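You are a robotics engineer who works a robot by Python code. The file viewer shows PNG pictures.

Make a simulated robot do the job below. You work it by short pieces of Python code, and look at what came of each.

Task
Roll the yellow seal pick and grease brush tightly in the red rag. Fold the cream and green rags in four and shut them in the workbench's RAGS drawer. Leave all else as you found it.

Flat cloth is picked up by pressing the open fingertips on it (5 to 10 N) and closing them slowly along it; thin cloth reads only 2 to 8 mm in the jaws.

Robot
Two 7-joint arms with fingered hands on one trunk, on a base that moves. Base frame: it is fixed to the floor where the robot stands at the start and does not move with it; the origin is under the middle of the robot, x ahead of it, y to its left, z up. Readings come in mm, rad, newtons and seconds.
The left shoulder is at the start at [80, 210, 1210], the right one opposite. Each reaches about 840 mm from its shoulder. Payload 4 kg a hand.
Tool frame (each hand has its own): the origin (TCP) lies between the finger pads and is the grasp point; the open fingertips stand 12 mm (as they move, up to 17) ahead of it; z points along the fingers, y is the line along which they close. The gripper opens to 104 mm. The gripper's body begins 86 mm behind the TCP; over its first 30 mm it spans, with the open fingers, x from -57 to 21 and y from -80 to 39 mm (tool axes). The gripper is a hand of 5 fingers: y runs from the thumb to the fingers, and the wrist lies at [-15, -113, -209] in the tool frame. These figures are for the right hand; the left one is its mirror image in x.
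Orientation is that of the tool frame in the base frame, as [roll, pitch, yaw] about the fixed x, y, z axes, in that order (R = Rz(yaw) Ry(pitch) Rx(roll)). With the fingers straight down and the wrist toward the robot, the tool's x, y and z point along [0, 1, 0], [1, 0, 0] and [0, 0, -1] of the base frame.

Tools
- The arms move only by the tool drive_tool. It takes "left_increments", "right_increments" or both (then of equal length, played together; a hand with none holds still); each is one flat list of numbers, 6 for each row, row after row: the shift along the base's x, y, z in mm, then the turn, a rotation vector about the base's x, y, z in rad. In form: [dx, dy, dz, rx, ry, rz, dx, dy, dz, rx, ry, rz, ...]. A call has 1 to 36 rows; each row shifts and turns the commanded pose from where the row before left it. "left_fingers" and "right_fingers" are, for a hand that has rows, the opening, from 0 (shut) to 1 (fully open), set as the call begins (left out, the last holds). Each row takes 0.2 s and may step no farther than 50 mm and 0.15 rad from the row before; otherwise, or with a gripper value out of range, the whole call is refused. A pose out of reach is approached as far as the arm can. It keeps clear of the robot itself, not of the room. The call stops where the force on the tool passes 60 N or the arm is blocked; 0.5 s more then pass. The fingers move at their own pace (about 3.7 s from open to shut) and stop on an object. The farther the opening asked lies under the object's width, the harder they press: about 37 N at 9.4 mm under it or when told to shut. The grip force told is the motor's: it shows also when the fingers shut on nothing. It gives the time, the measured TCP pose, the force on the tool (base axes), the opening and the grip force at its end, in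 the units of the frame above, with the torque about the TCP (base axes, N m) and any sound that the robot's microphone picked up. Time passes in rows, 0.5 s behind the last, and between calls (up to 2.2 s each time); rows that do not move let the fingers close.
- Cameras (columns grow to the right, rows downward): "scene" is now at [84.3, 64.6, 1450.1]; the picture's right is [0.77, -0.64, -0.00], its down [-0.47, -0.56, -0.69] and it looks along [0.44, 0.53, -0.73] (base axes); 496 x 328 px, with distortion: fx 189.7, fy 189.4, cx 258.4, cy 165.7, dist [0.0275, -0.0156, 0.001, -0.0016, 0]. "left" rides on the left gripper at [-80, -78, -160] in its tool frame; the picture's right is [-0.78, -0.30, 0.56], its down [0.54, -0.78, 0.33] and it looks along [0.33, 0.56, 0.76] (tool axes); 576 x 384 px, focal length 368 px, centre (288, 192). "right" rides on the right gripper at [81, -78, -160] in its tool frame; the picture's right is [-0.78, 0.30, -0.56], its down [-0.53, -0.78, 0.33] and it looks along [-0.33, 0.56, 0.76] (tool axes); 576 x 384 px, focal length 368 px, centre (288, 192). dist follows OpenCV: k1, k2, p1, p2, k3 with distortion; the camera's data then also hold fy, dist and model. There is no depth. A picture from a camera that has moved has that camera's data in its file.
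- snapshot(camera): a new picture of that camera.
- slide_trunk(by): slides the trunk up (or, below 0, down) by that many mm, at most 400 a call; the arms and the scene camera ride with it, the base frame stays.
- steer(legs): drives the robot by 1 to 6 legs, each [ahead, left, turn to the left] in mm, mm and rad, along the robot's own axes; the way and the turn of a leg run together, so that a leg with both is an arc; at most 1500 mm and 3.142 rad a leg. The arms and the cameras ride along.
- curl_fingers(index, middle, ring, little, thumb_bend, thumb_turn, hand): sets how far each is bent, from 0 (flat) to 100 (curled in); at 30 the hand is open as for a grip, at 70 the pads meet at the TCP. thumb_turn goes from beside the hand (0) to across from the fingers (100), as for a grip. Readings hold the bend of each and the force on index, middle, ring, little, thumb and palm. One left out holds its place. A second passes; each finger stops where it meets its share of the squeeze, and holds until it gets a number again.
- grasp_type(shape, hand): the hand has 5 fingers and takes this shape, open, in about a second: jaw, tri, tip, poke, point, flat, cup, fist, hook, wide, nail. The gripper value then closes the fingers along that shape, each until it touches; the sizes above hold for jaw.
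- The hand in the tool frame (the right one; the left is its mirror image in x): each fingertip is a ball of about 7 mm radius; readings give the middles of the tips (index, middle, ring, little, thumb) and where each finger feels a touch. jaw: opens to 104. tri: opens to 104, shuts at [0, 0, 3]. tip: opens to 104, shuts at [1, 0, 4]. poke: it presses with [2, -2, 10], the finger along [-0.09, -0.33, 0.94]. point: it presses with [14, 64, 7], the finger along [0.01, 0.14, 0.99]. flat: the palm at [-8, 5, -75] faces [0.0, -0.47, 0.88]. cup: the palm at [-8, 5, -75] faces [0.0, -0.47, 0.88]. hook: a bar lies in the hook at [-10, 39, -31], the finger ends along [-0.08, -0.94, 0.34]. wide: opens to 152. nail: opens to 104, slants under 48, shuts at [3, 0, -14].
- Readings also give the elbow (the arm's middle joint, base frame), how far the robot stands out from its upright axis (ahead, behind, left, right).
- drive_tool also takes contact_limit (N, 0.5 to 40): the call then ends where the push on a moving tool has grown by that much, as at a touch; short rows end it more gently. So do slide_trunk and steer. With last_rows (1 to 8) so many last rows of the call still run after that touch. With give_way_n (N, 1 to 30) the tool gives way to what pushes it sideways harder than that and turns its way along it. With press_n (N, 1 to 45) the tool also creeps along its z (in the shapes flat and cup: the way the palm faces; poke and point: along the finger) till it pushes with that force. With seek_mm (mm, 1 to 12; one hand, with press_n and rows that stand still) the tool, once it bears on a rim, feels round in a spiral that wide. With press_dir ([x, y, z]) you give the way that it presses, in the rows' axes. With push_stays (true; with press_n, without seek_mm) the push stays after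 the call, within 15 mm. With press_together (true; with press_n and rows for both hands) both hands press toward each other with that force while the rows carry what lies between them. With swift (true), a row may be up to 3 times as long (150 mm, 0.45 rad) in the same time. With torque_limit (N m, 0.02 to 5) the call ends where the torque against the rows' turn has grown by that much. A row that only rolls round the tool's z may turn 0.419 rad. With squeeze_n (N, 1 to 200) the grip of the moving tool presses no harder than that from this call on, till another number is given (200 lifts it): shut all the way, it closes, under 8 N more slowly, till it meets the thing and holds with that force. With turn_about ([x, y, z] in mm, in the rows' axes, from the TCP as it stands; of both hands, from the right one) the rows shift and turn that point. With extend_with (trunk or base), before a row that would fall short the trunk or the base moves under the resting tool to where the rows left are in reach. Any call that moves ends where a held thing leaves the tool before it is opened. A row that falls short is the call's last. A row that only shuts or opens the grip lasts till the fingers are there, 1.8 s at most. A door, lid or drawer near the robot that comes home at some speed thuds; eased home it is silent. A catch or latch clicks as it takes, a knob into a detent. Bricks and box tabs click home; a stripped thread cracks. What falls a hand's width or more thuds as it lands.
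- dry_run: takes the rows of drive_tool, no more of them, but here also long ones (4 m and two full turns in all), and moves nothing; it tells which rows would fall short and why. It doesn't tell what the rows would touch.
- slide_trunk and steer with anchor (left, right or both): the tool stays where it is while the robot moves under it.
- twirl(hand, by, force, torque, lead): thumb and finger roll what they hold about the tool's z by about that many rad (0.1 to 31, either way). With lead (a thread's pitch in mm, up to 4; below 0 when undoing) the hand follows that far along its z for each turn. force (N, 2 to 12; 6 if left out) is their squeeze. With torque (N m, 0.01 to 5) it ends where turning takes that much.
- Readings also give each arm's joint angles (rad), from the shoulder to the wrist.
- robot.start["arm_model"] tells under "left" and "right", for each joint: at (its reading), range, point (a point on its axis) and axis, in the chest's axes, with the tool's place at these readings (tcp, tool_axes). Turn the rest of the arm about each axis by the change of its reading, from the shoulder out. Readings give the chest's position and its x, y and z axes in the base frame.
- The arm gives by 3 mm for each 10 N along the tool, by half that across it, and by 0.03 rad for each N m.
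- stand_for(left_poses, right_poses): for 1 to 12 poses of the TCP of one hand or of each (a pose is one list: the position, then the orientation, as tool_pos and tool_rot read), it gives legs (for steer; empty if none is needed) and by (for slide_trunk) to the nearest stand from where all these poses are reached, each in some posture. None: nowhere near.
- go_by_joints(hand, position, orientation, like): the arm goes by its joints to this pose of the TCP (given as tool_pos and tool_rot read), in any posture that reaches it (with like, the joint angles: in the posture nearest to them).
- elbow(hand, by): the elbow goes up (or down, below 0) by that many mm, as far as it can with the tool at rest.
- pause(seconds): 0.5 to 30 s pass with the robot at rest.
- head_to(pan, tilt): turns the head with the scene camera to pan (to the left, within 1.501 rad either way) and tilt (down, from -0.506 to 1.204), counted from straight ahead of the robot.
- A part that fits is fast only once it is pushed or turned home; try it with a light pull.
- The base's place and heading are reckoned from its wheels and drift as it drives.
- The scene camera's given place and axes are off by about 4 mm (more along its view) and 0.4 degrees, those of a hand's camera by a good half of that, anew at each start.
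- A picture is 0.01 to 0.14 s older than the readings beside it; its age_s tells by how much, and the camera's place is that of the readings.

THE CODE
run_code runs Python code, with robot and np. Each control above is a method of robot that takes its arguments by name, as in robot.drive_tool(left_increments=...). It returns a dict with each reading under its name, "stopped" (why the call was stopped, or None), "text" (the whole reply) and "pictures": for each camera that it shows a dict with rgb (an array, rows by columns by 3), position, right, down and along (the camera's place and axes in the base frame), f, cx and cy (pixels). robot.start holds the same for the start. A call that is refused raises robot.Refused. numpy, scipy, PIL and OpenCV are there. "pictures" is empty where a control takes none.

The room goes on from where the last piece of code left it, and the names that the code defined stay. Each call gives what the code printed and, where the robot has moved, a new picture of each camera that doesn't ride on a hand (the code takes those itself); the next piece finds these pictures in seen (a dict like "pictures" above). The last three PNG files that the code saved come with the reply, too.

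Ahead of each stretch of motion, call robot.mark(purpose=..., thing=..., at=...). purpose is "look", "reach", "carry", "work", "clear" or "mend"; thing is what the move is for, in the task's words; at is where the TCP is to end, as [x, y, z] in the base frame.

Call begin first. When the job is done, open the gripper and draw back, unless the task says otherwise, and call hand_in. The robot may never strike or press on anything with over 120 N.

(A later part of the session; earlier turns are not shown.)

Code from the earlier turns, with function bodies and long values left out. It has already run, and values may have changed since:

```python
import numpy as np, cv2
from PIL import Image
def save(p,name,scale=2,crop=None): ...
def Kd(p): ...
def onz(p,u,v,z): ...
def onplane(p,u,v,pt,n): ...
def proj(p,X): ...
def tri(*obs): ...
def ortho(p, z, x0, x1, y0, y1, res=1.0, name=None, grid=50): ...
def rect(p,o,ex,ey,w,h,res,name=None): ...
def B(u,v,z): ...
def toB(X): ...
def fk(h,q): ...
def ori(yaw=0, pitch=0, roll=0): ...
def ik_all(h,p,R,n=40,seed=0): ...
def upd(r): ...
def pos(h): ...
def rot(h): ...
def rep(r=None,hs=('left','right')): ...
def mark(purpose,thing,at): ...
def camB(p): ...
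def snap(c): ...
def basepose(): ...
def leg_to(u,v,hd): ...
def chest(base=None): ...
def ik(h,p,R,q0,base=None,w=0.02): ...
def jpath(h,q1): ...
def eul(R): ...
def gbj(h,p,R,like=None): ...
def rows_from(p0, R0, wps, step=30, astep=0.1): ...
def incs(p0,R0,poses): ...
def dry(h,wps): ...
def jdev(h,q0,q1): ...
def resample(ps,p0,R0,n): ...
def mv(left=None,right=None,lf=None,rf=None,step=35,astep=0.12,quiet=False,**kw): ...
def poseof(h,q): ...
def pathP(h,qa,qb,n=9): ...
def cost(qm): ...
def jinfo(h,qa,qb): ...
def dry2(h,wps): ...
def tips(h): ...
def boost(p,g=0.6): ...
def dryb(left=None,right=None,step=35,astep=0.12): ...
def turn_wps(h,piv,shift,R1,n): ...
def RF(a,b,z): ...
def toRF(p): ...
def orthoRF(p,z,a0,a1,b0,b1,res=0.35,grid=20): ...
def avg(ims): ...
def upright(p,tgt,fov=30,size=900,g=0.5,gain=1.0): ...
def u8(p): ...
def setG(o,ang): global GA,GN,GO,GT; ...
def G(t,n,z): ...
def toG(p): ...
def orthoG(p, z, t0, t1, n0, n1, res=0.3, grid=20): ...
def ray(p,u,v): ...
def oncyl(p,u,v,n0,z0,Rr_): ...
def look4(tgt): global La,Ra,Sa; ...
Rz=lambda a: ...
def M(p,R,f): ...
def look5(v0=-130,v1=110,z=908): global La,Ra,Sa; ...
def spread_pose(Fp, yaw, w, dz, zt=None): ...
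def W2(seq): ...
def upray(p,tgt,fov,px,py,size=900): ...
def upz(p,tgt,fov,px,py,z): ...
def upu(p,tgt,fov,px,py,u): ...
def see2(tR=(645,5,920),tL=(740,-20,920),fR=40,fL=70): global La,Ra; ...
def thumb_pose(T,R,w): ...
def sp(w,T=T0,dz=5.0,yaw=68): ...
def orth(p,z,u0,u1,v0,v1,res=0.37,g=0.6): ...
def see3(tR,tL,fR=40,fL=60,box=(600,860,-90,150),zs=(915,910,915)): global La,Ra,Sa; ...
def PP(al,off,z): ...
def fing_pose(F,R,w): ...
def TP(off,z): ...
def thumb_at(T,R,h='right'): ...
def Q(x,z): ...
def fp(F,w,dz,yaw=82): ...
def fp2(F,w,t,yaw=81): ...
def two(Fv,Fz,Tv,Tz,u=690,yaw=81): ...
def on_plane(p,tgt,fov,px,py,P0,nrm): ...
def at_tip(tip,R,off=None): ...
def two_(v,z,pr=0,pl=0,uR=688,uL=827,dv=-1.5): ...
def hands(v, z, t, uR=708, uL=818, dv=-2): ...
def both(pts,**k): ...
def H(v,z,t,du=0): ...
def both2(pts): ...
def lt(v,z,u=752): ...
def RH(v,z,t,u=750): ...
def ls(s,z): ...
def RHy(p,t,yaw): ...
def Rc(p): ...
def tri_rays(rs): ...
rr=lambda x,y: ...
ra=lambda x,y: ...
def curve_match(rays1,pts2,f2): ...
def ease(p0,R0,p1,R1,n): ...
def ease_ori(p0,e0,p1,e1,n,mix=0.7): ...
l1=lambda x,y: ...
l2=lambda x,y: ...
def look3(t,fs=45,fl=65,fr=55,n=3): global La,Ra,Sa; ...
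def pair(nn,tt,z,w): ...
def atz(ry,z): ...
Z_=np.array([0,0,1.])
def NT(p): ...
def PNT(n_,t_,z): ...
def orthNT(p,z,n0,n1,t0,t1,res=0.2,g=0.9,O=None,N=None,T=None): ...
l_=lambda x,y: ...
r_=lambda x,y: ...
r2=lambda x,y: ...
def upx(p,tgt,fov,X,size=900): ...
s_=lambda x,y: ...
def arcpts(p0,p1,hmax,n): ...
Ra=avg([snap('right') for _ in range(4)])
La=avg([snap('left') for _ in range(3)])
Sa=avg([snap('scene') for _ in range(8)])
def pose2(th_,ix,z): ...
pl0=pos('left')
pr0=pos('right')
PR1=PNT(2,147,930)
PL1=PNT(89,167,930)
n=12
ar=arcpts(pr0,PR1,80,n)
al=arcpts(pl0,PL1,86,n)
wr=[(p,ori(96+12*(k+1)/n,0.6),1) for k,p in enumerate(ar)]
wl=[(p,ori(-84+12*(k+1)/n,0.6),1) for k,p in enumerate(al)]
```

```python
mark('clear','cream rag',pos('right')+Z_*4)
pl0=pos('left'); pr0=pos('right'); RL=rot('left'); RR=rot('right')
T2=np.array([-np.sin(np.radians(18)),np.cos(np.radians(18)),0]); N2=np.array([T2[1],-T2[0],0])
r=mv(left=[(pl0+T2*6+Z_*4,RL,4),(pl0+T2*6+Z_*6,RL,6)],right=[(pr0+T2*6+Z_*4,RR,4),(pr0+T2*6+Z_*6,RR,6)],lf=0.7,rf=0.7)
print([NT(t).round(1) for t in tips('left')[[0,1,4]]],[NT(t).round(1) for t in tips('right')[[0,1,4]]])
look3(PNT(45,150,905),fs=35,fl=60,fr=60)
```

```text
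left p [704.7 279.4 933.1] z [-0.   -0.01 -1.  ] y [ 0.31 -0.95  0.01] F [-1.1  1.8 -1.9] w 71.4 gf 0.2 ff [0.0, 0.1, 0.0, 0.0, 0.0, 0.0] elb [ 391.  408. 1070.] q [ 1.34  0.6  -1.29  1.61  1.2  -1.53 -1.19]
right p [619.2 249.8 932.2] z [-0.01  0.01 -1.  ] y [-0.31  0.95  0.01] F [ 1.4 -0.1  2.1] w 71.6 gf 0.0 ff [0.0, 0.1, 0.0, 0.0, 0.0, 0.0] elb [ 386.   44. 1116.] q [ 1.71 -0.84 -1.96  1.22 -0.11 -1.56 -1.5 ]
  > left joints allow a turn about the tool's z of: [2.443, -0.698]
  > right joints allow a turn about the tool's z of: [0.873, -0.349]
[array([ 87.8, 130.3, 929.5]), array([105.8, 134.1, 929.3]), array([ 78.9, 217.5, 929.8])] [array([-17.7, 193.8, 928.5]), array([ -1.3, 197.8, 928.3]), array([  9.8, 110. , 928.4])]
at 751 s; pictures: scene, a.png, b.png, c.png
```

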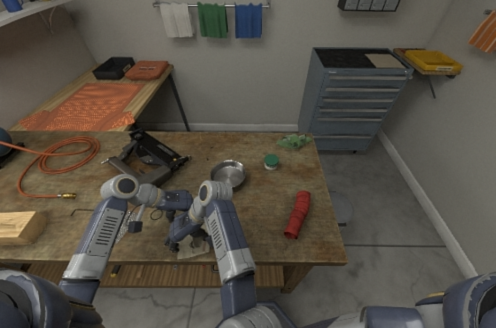

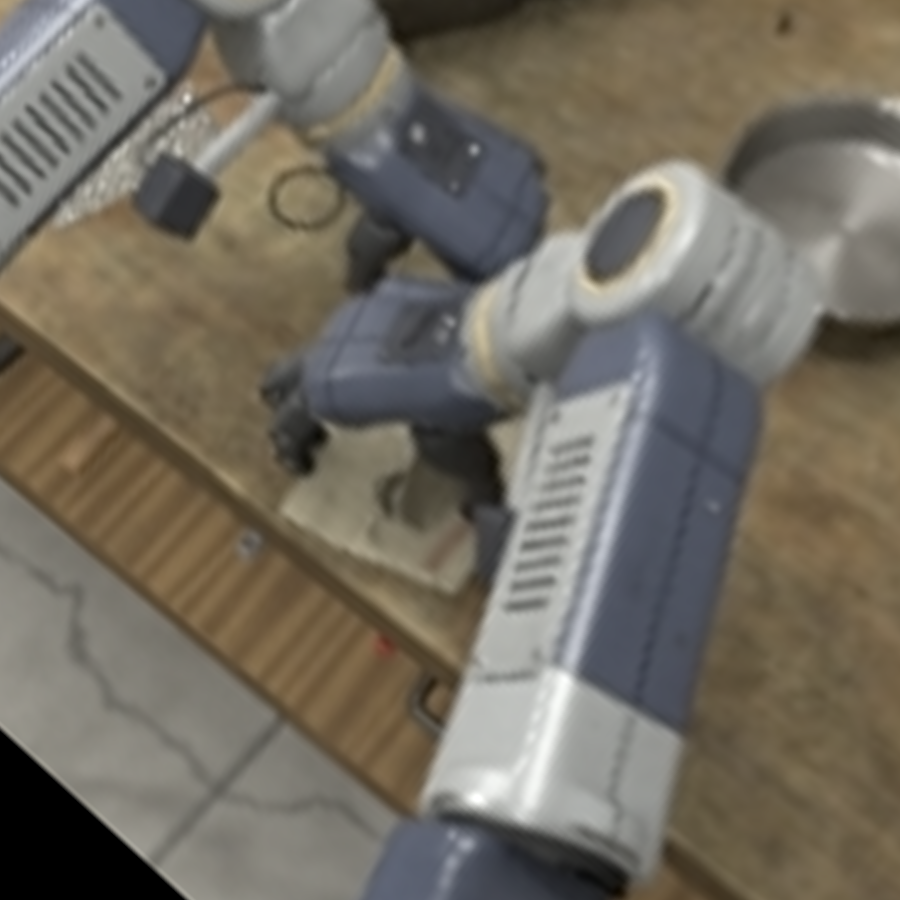

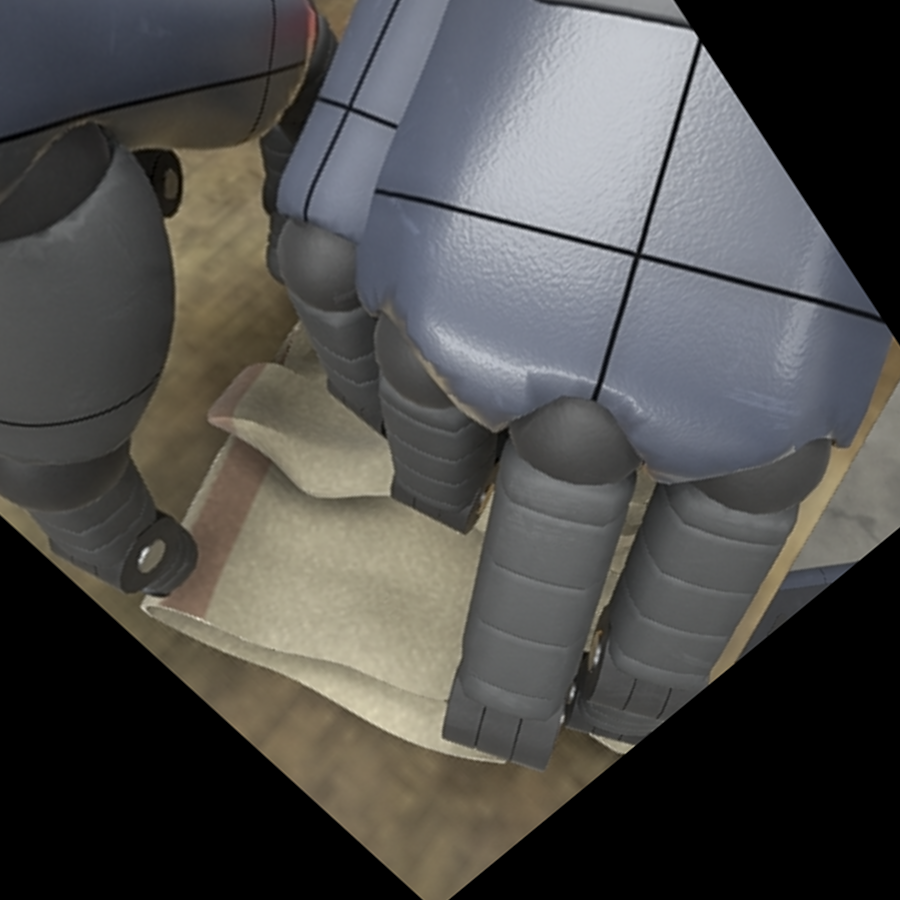

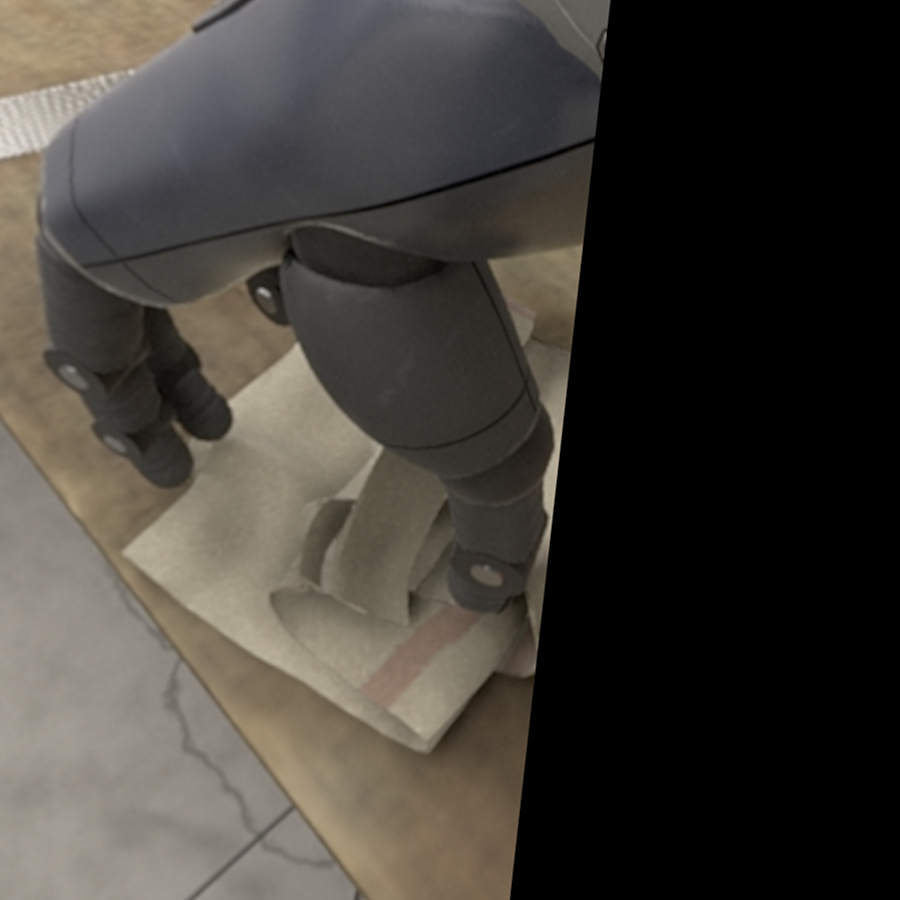

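```python
Image.fromarray(orthNT(Sa,908,-60,140,50,260,0.25)).save('a.png')
Image.fromarray(orthNT(La,908,-60,140,50,260,0.25)).save('b.png')
Image.fromarray(orthNT(Ra,908,-60,140,50,260,0.25,0.7)).save('c.png')
```

```text
at 751 s; pictures: a.png, b.png, c.png
```

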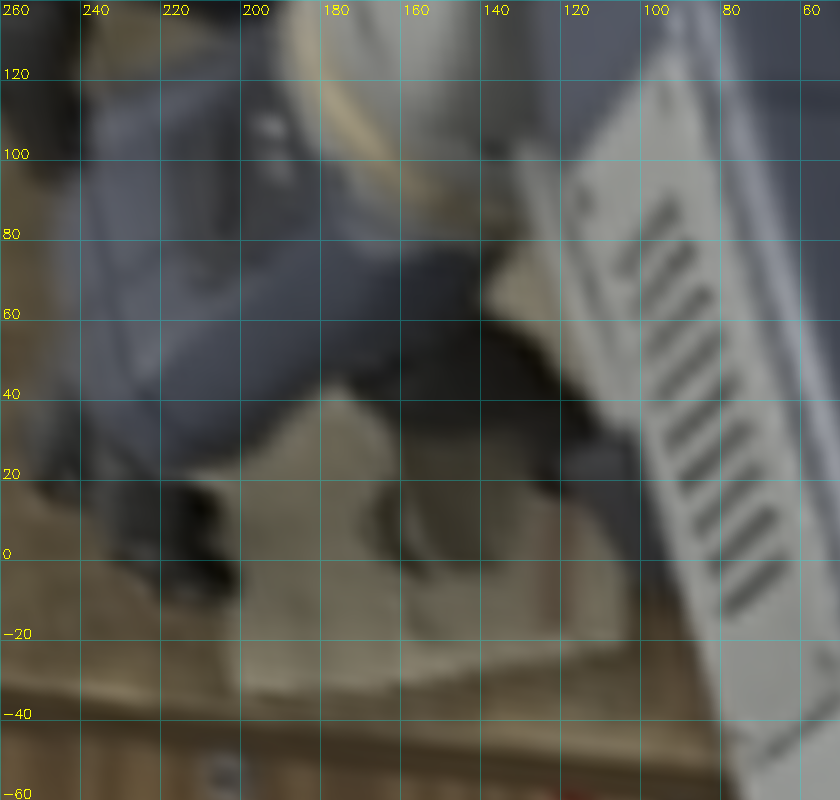

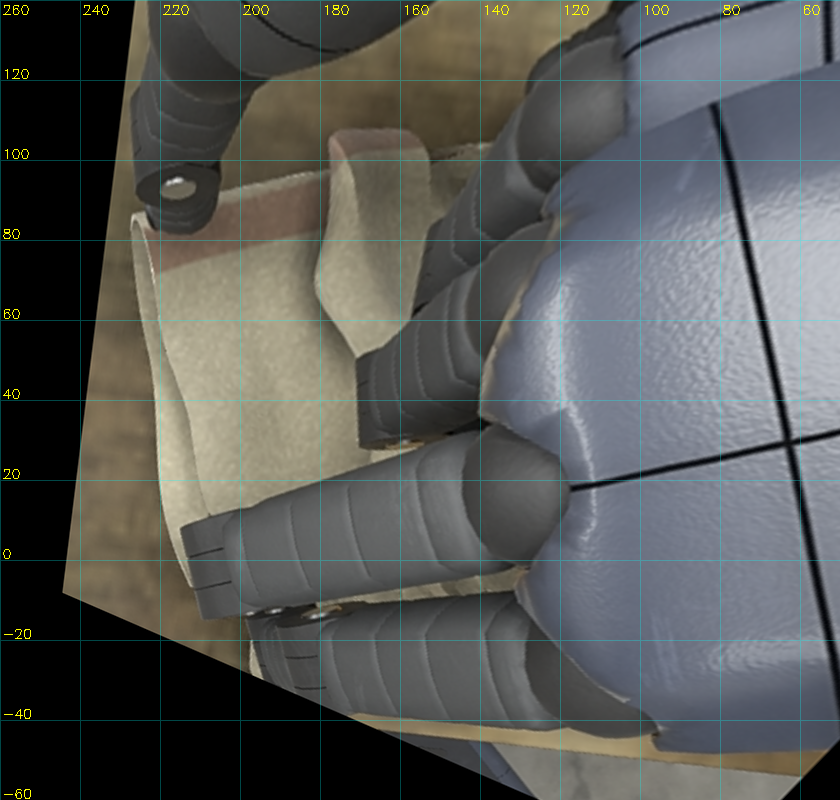

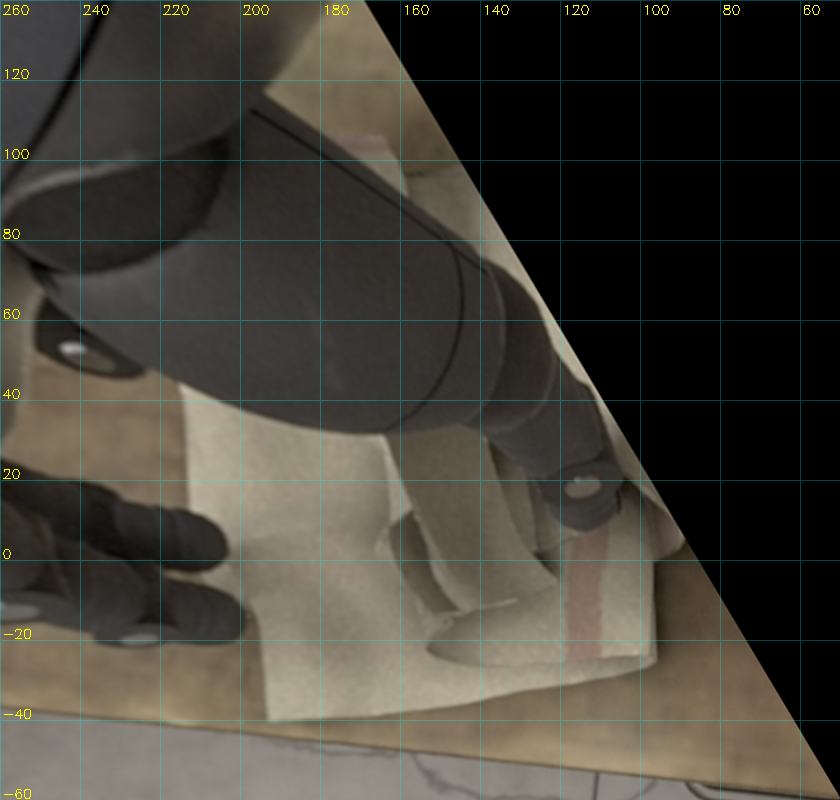

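```python
mark('work','cream rag',pos('right')+T2*95)
pl0=pos('left'); pr0=pos('right')
RR=ori(108,6.6); RL=ori(-72,-5.4)
def zz(p,z): q=np.array(p,float); q[2]=z; return q
a_r=zz(pr0+N2*9-T2*3,922.0); a_l=zz(pl0+N2*4-T2*2,922.5)
wr=[(a_r,RR,3),(zz(a_r+T2*60,921.5),RR,6),(zz(a_r+T2*95,922.5),RR,4)]
wl=[(a_l,RL,3),(zz(a_l+T2*60,922),RL,6),(zz(a_l+T2*95,923),RL,4)]
dryb(left=wl,right=wr)
r=mv(left=wl,right=wr)
print([NT(t).round(1) for t in tips('left')[[0,1,4]]],[NT(t).round(1) for t in tips('right')[[0,1,4]]])
look3(PNT(45,170,905),fs=35,fl=60,fr=60)
```

```text
13 ['every row is in reach']
left p [679.5 369.5 922.9] z [-0.03  0.09 -1.  ] y [ 0.31 -0.95 -0.09] F [-1.2  2.   1.3] w 71.6 gf 0.0 ff [0.0, 0.0, 0.1, 0.1, 0.0, 0.0] elb [ 370.  428. 1083.] q [ 1.48  0.67 -1.3   1.54  1.19 -1.61 -1.35]
right p [599.9 340.4 922.5] z [-0.03  0.11 -0.99] y [-0.31  0.95  0.11] F [ 0.8 -1.2  2.3] w 71.6 gf 0.1 ff [0.1, 0.0, 0.1, 0.1, 0.1, 0.0] elb [ 394.   63. 1140.] q [ 1.73 -0.95 -1.96  0.92 -0.1  -1.31 -1.46]
  > left joints allow a turn about the tool's z of: [2.443, -1.222]
  > right joints allow a turn about the tool's z of: [1.047, -0.175]
[array([ 72.4, 223. , 915.1]), array([ 90.3, 227. , 914.9]), array([ 63. , 309.7, 924. ])] [array([-27.3, 286.1, 923.1]), array([-10.8, 290. , 923.1]), array([ -0.2, 202.7, 914.2])]
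at 754 s; pictures: scene, a.png, b.png, c.png
```

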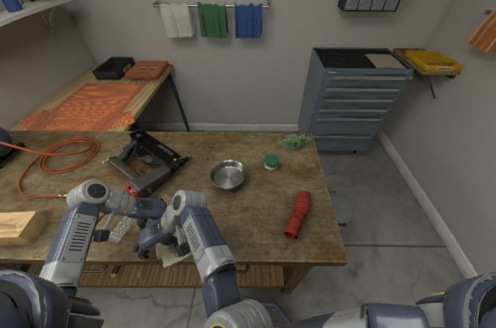

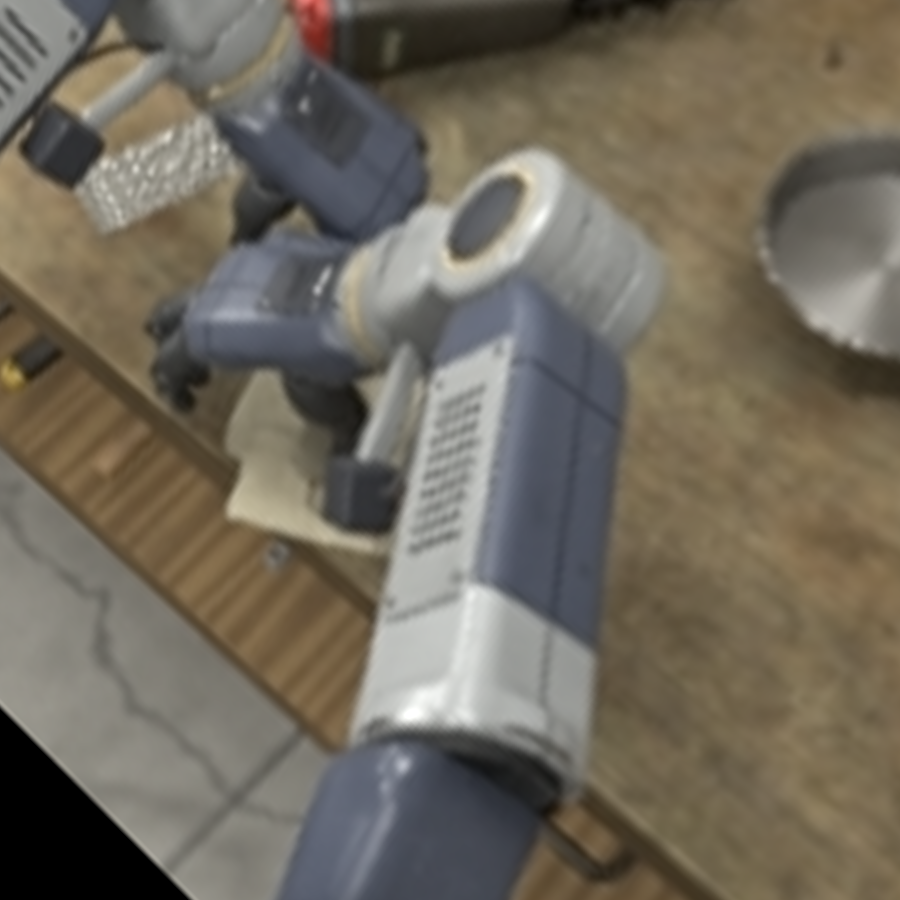

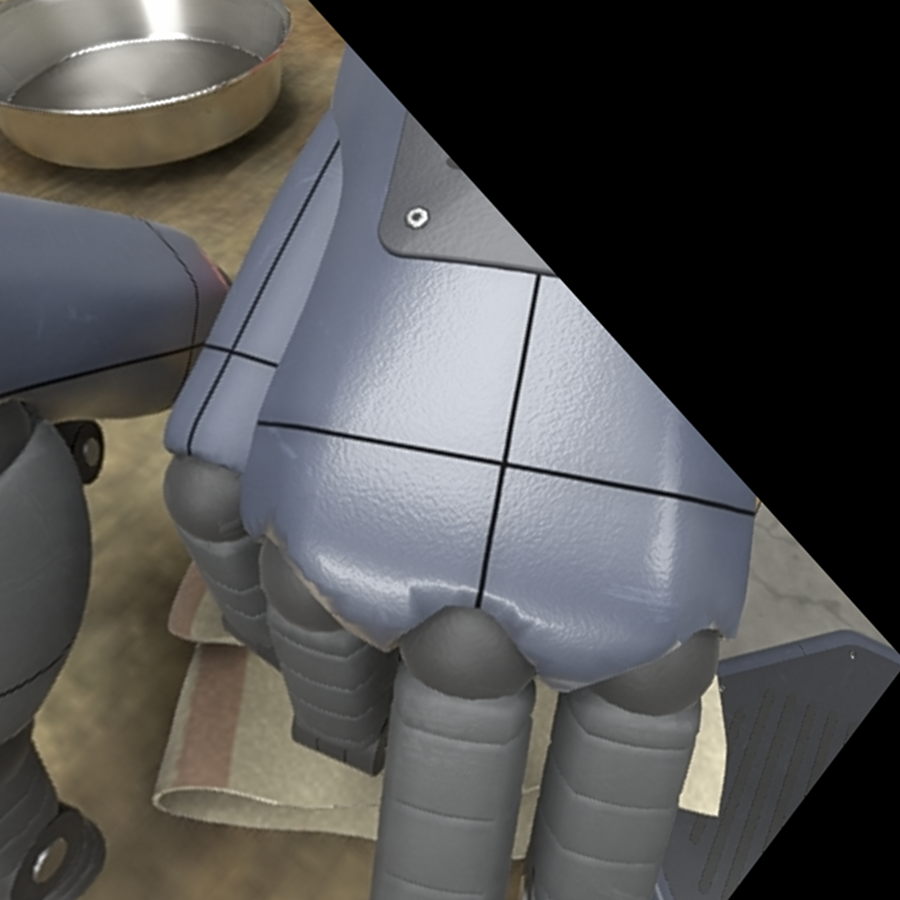

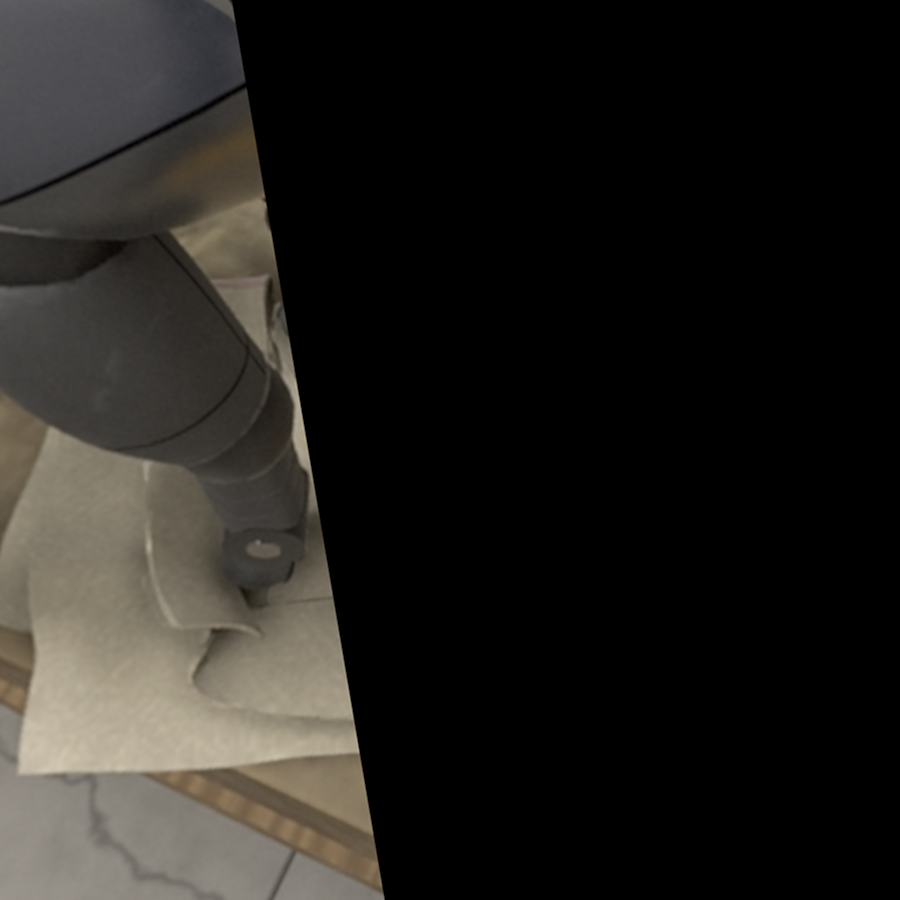

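```python
Image.fromarray(orthNT(Sa,905,-80,130,90,320,0.25)).save('a.png')
Image.fromarray(orthNT(La,905,-80,130,90,320,0.25)).save('b.png')
Image.fromarray(orthNT(Ra,905,-80,130,90,320,0.25,0.7)).save('c.png')
```

```text
at 754 s; pictures: a.png, b.png, c.png
```

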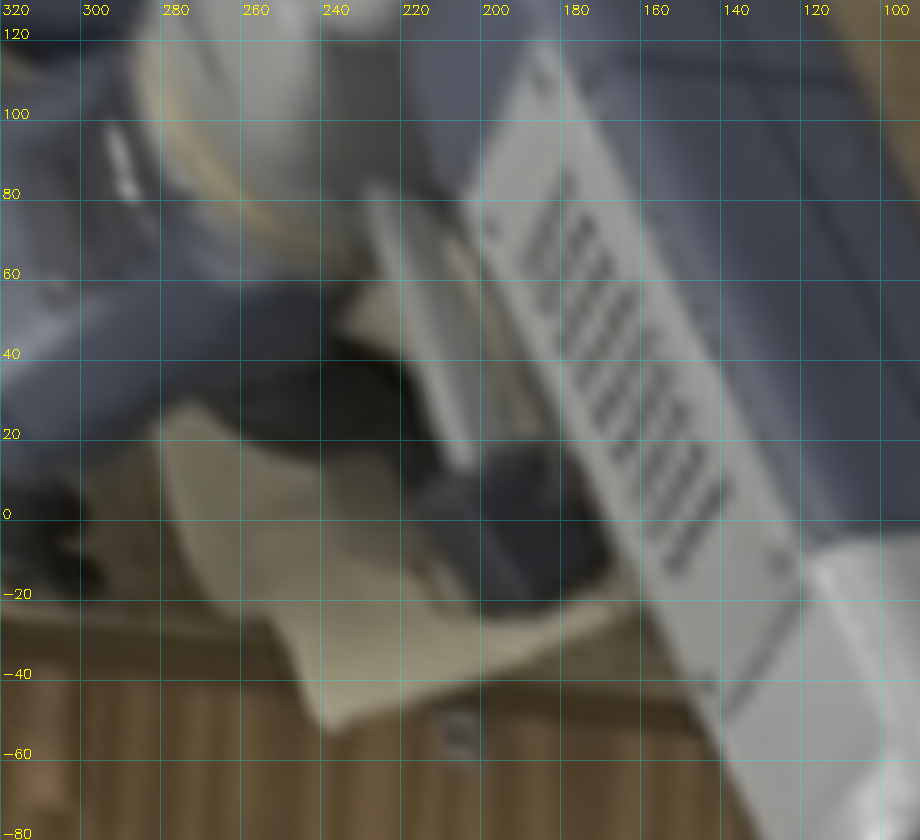

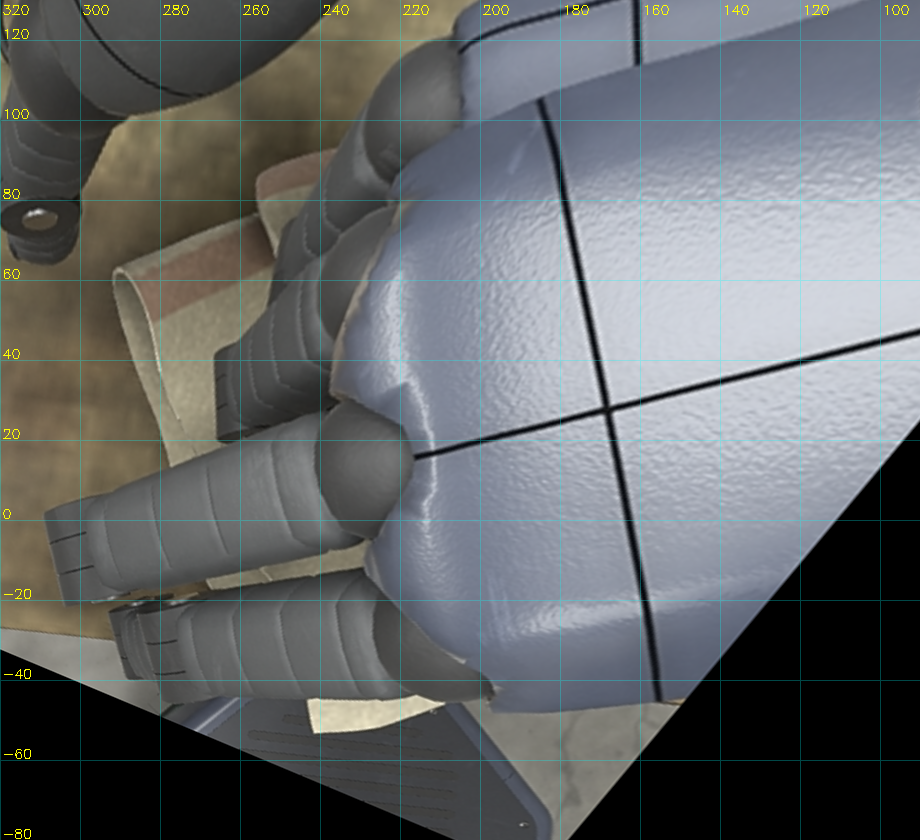

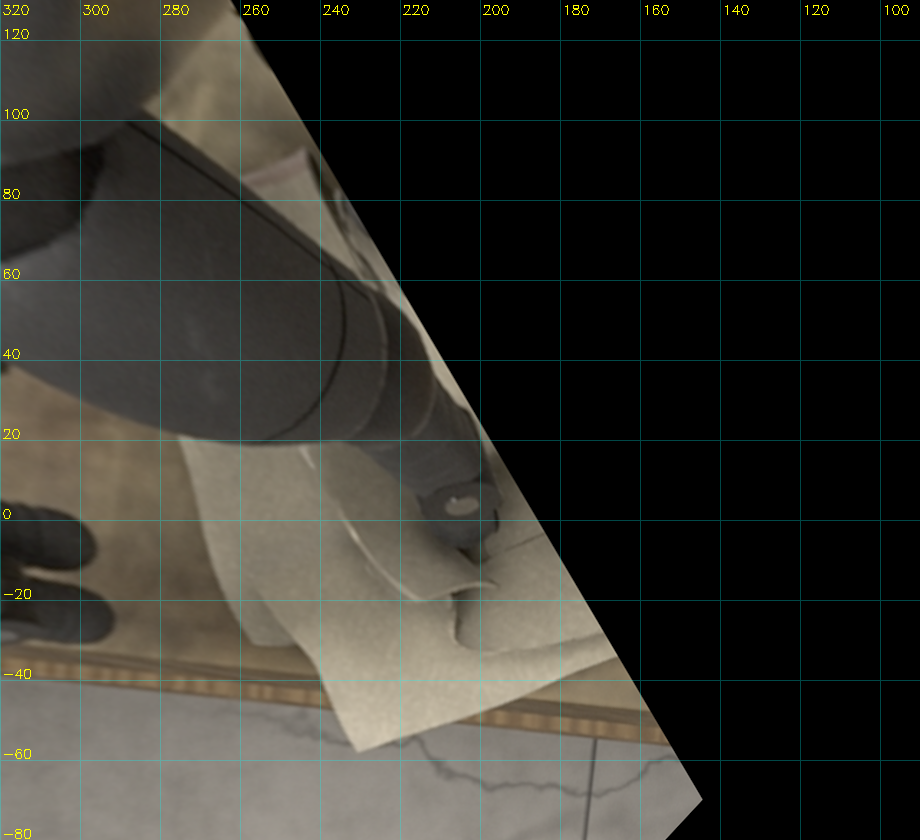

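```python
def ax(deg): 
    t=np.array([-np.sin(np.radians(deg)),np.cos(np.radians(deg)),0]); return np.array([t[1],-t[0],0]),t
N3,T3=ax(28)
pl0=pos('left'); pr0=pos('right')
gr=PNT(17,182,958); gl=gr+N3*90
mark('mend','cream rag',zz(gr,916))
wr=[(pr0-T2*8+Z_*10,ori(108,6.6),1),(pr0-T2*16+Z_*32,ori(110,5),2),(gr,ori(116,2),5)]
wl=[(pl0-T2*8+Z_*10,ori(-72,-5.4),1),(pl0-T2*16+Z_*32,ori(-70,-4),2),(gl,ori(-64,-1),5)]
dryb(left=wl,right=wr)
print(NT(gl))
```

```text
8 ['every row is in reach']
[100.4 215.7 958. ]
at 754 s; pictures: scene
```

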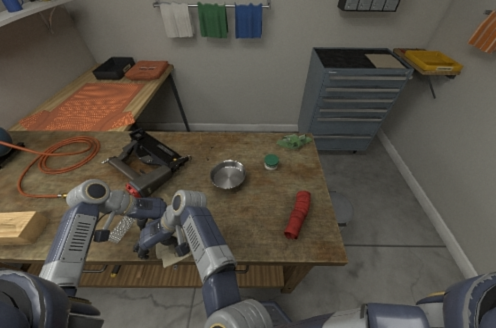

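```python
gr=PNT(10,160,960); gl=gr+N3*90
wr=[(pr0-T2*8+Z_*10,ori(108,6.6),1),(pr0-T2*16+Z_*32,ori(110,5),2),(gr,ori(116,2),5)]
wl=[(pl0-T2*8+Z_*10,ori(-72,-5.4),1),(pl0-T2*16+Z_*32,ori(-70,-4),2),(gl,ori(-64,-1),5)]
r=mv(left=wl,right=wr,lf=0.3,rf=0.3)
look3(PNT(30,220,905),fs=35,fl=60,fr=55)
```

```text
left p [708.1 299.1 959.4] z [-0.01  0.02 -1.  ] y [ 0.44 -0.9  -0.02] F [ 0.2 -0.1  0.9] w 31.2 gf 0.1 ff [0.0, 0.0, 0.1, 0.1, 0.1, 0.1] elb [ 387.  416. 1074.] q [ 1.38  0.63 -1.26  1.7   1.17 -1.54 -1.04]
right p [628.1 256.6 959.9] z [-0.02  0.03 -1.  ] y [-0.44  0.9   0.04] F [0.9 1.8 1.3] w 30.4 gf 0.2 ff [0.0, 0.1, 0.0, 0.0, 0.1, 0.0] elb [ 410.   56. 1133.] q [ 1.8  -0.92 -2.02  1.14 -0.12 -1.67 -1.59]
  > left joints allow a turn about the tool's z of: [2.618, -1.396]
  > right joints allow a turn about the tool's z of: [1.222, -0.175]
at 756 s; pictures: scene, a.png, b.png, c.png
```

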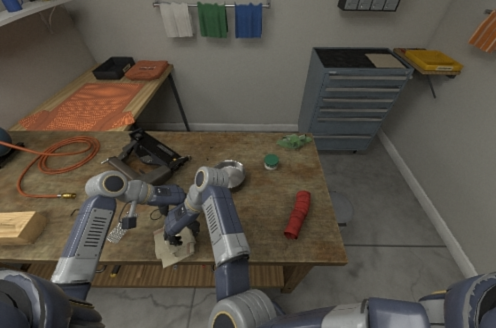

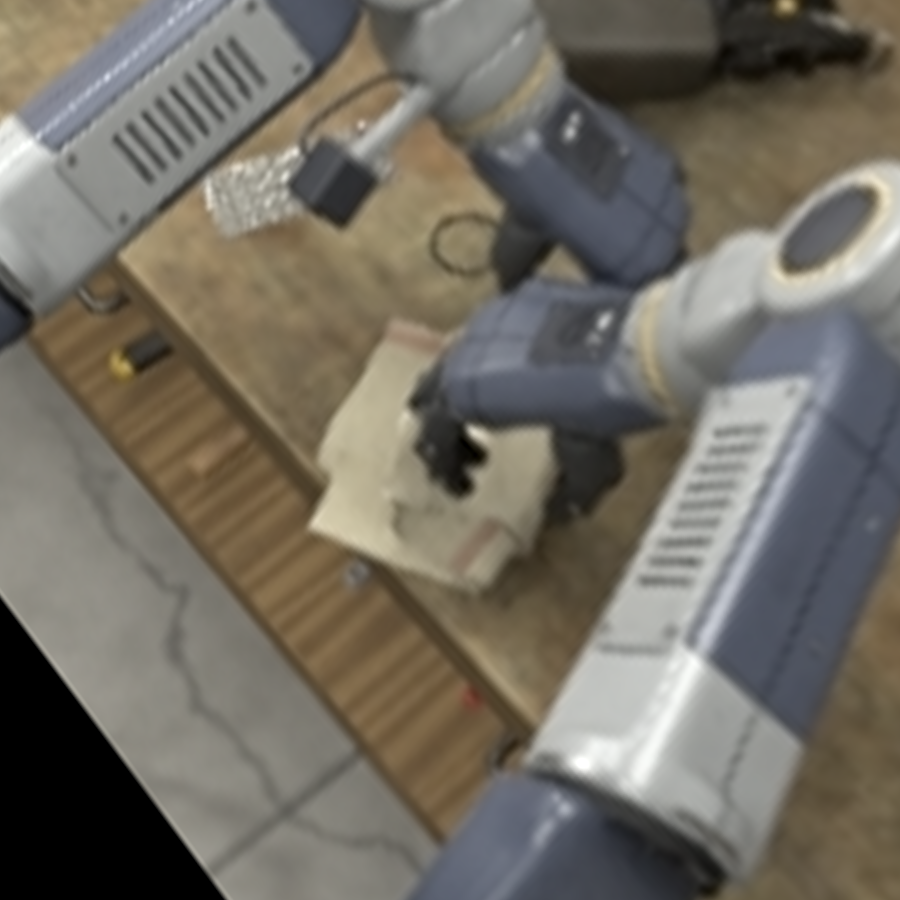

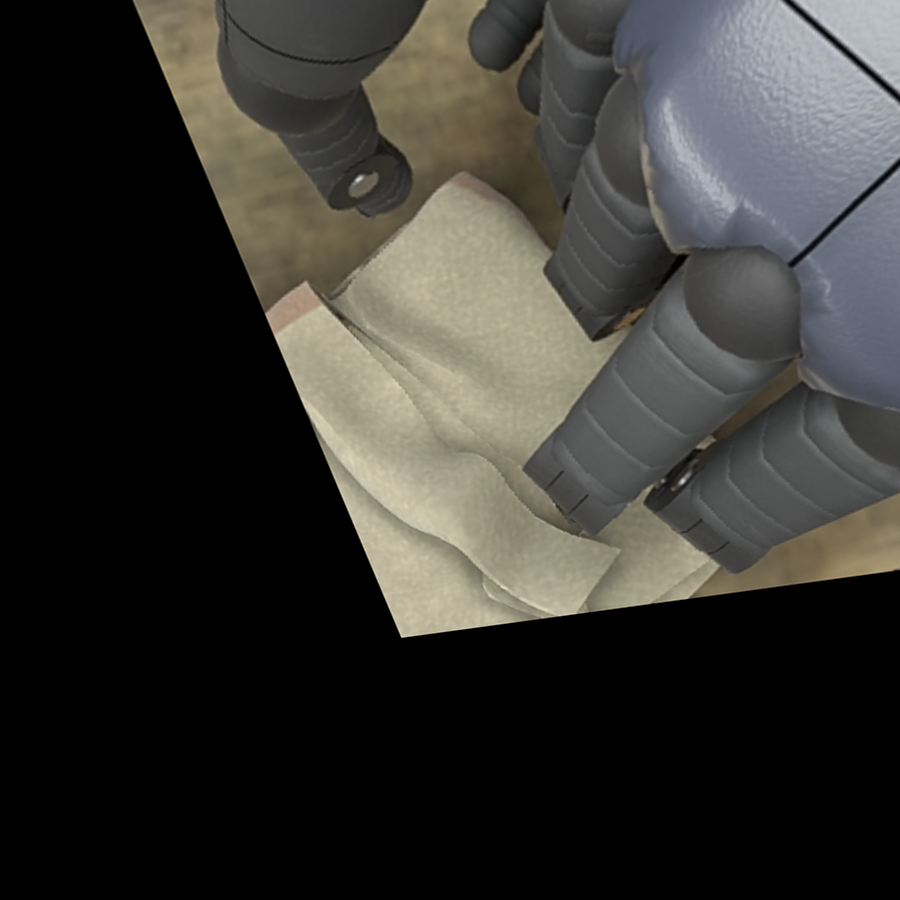

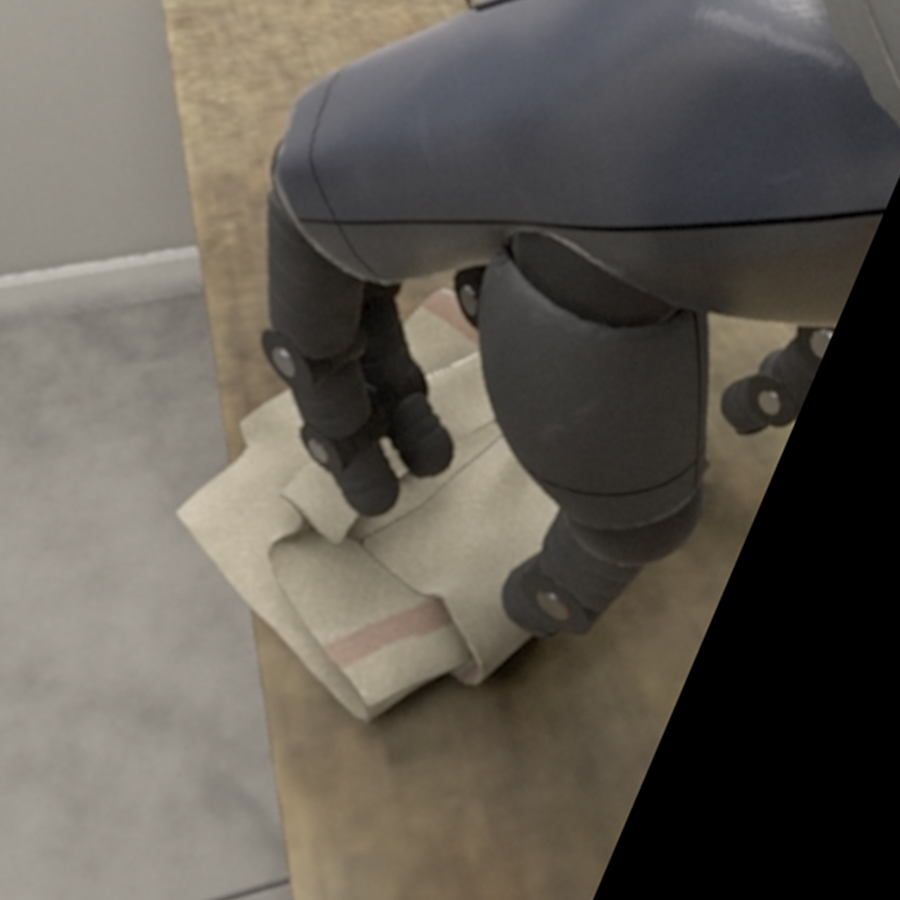

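```python
N3,T3=ax(30); C3=PNT(-25,155,0)
def P3(n,t,z): return C3+N3*n+T3*t+Z_*z
def nt3(p): d=np.array(p)-C3; return np.array([d@N3,d@T3,p[2]])
for im,nm,g in ((Sa,'a',0.9),(La,'b',0.9),(Ra,'c',0.7)):
    Image.fromarray(orthNT(im,908,-40,160,-40,160,0.22,g,O=C3,N=N3,T=T3)).save(nm+'.png')
print(nt3(pos('right')),nt3(pos('left')))
```

```text
[ 33.599 -10.125 959.9  ] [124.119 -13.27  959.4  ]
at 756 s; pictures: a.png, b.png, c.png
```

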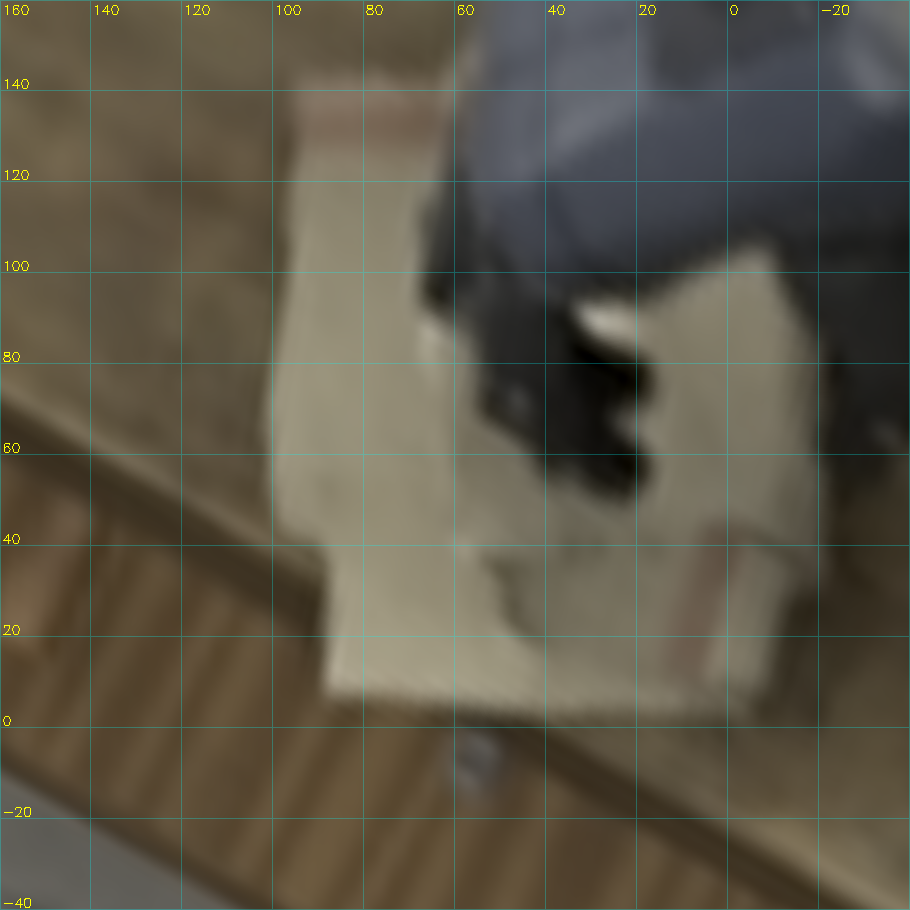

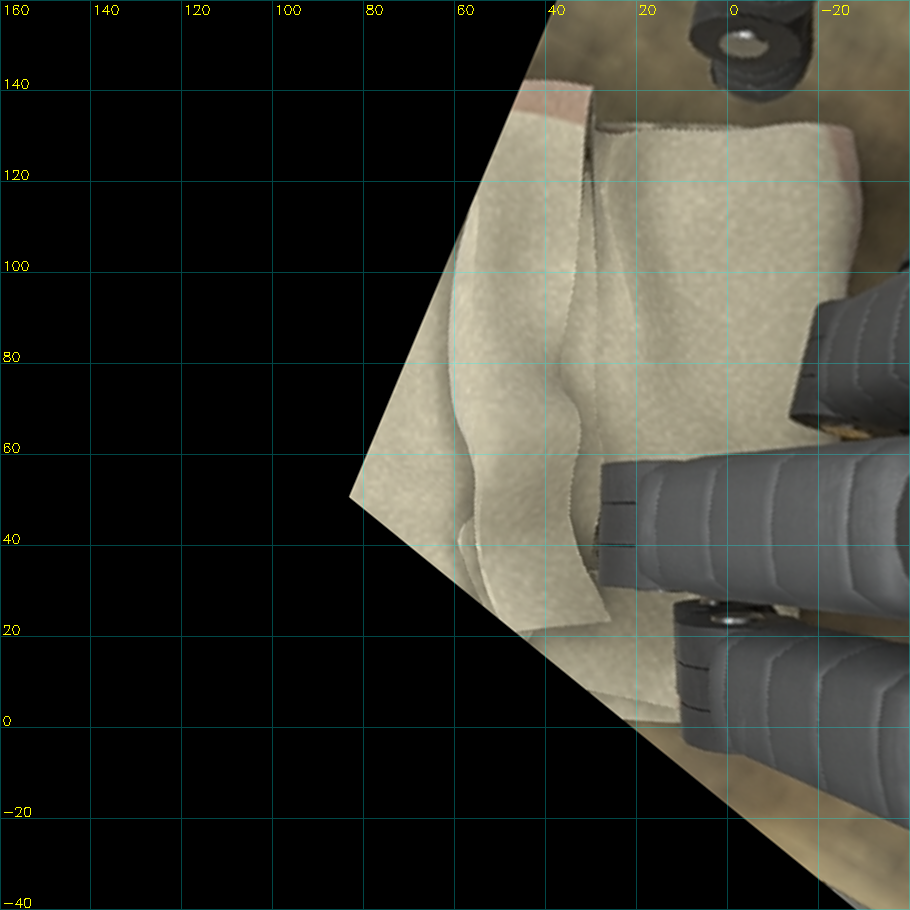

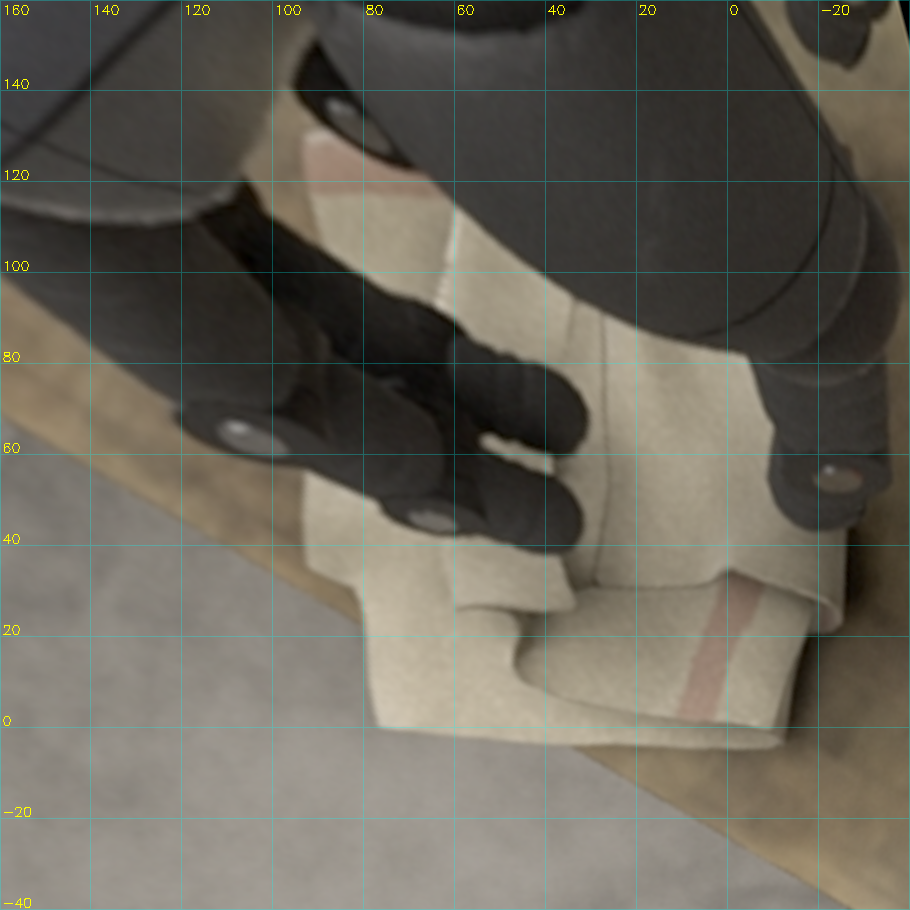

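```python
RR=ori(120,1.8); RL=ori(-60,-0.6)
gr=P3(39,3,917); gl=P3(125,1,917)
mark('mend','cream rag',gr)
wr=[(gr+Z_*22-T3*4,RR,4),(gr+Z_*6,RR,3),(gr,RR,2)]
wl=[(gl+Z_*22-T3*4,RL,4),(gl+Z_*6,RL,3),(gl,RL,2)]
dryb(left=wl,right=wr)
r=mv(left=wl,right=wr,lf=0.06,rf=0.06)
print([nt3(t).round(1) for t in tips('left')[[0,1,4]]],[nt3(t).round(1) for t in tips('right')[[0,1,4]]])
look3(P3(70,30,905),fs=30,fl=55,fr=50)
```

```text
9 ['every row is in reach']
left p [700.8 312.  917.3] z [-0.01  0.01 -1.  ] y [ 0.5  -0.87 -0.02] F [-0.6  0.2  0.3] w 5.0 gf 0.1 ff [0.0, 0.0, 0.1, 0.0, 0.0, 0.1] elb [ 366.  395. 1061.] q [ 1.49  0.54 -1.33  1.63  1.1  -1.47 -1.13]
right p [625.8 271.5 917.1] z [-0.01  0.03 -1.  ] y [-0.5   0.87  0.03] F [-0.8  0.3  1.3] w 7.4 gf 0.0 ff [0.1, 0.1, 0.0, 0.1, 0.0, 0.0] elb [ 421.   52. 1130.] q [ 1.85 -0.91 -2.02  0.96 -0.12 -1.55 -1.67]
  > left joints allow a turn about the tool's z of: [2.618, -0.873]
  > right joints allow a turn about the tool's z of: [1.222, 0.0]
[array([115.8,  -8.8, 913.3]), array([133. ,  -8.5, 912.8]), array([125. ,  11.8, 914.1])] [array([ 29.9,  13.2, 913.8]), array([ 48.6,  15.9, 913.8]), array([ 39.1,  -6.7, 914.3])]
at 758 s; pictures: scene, a.png, b.png, c.png
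```

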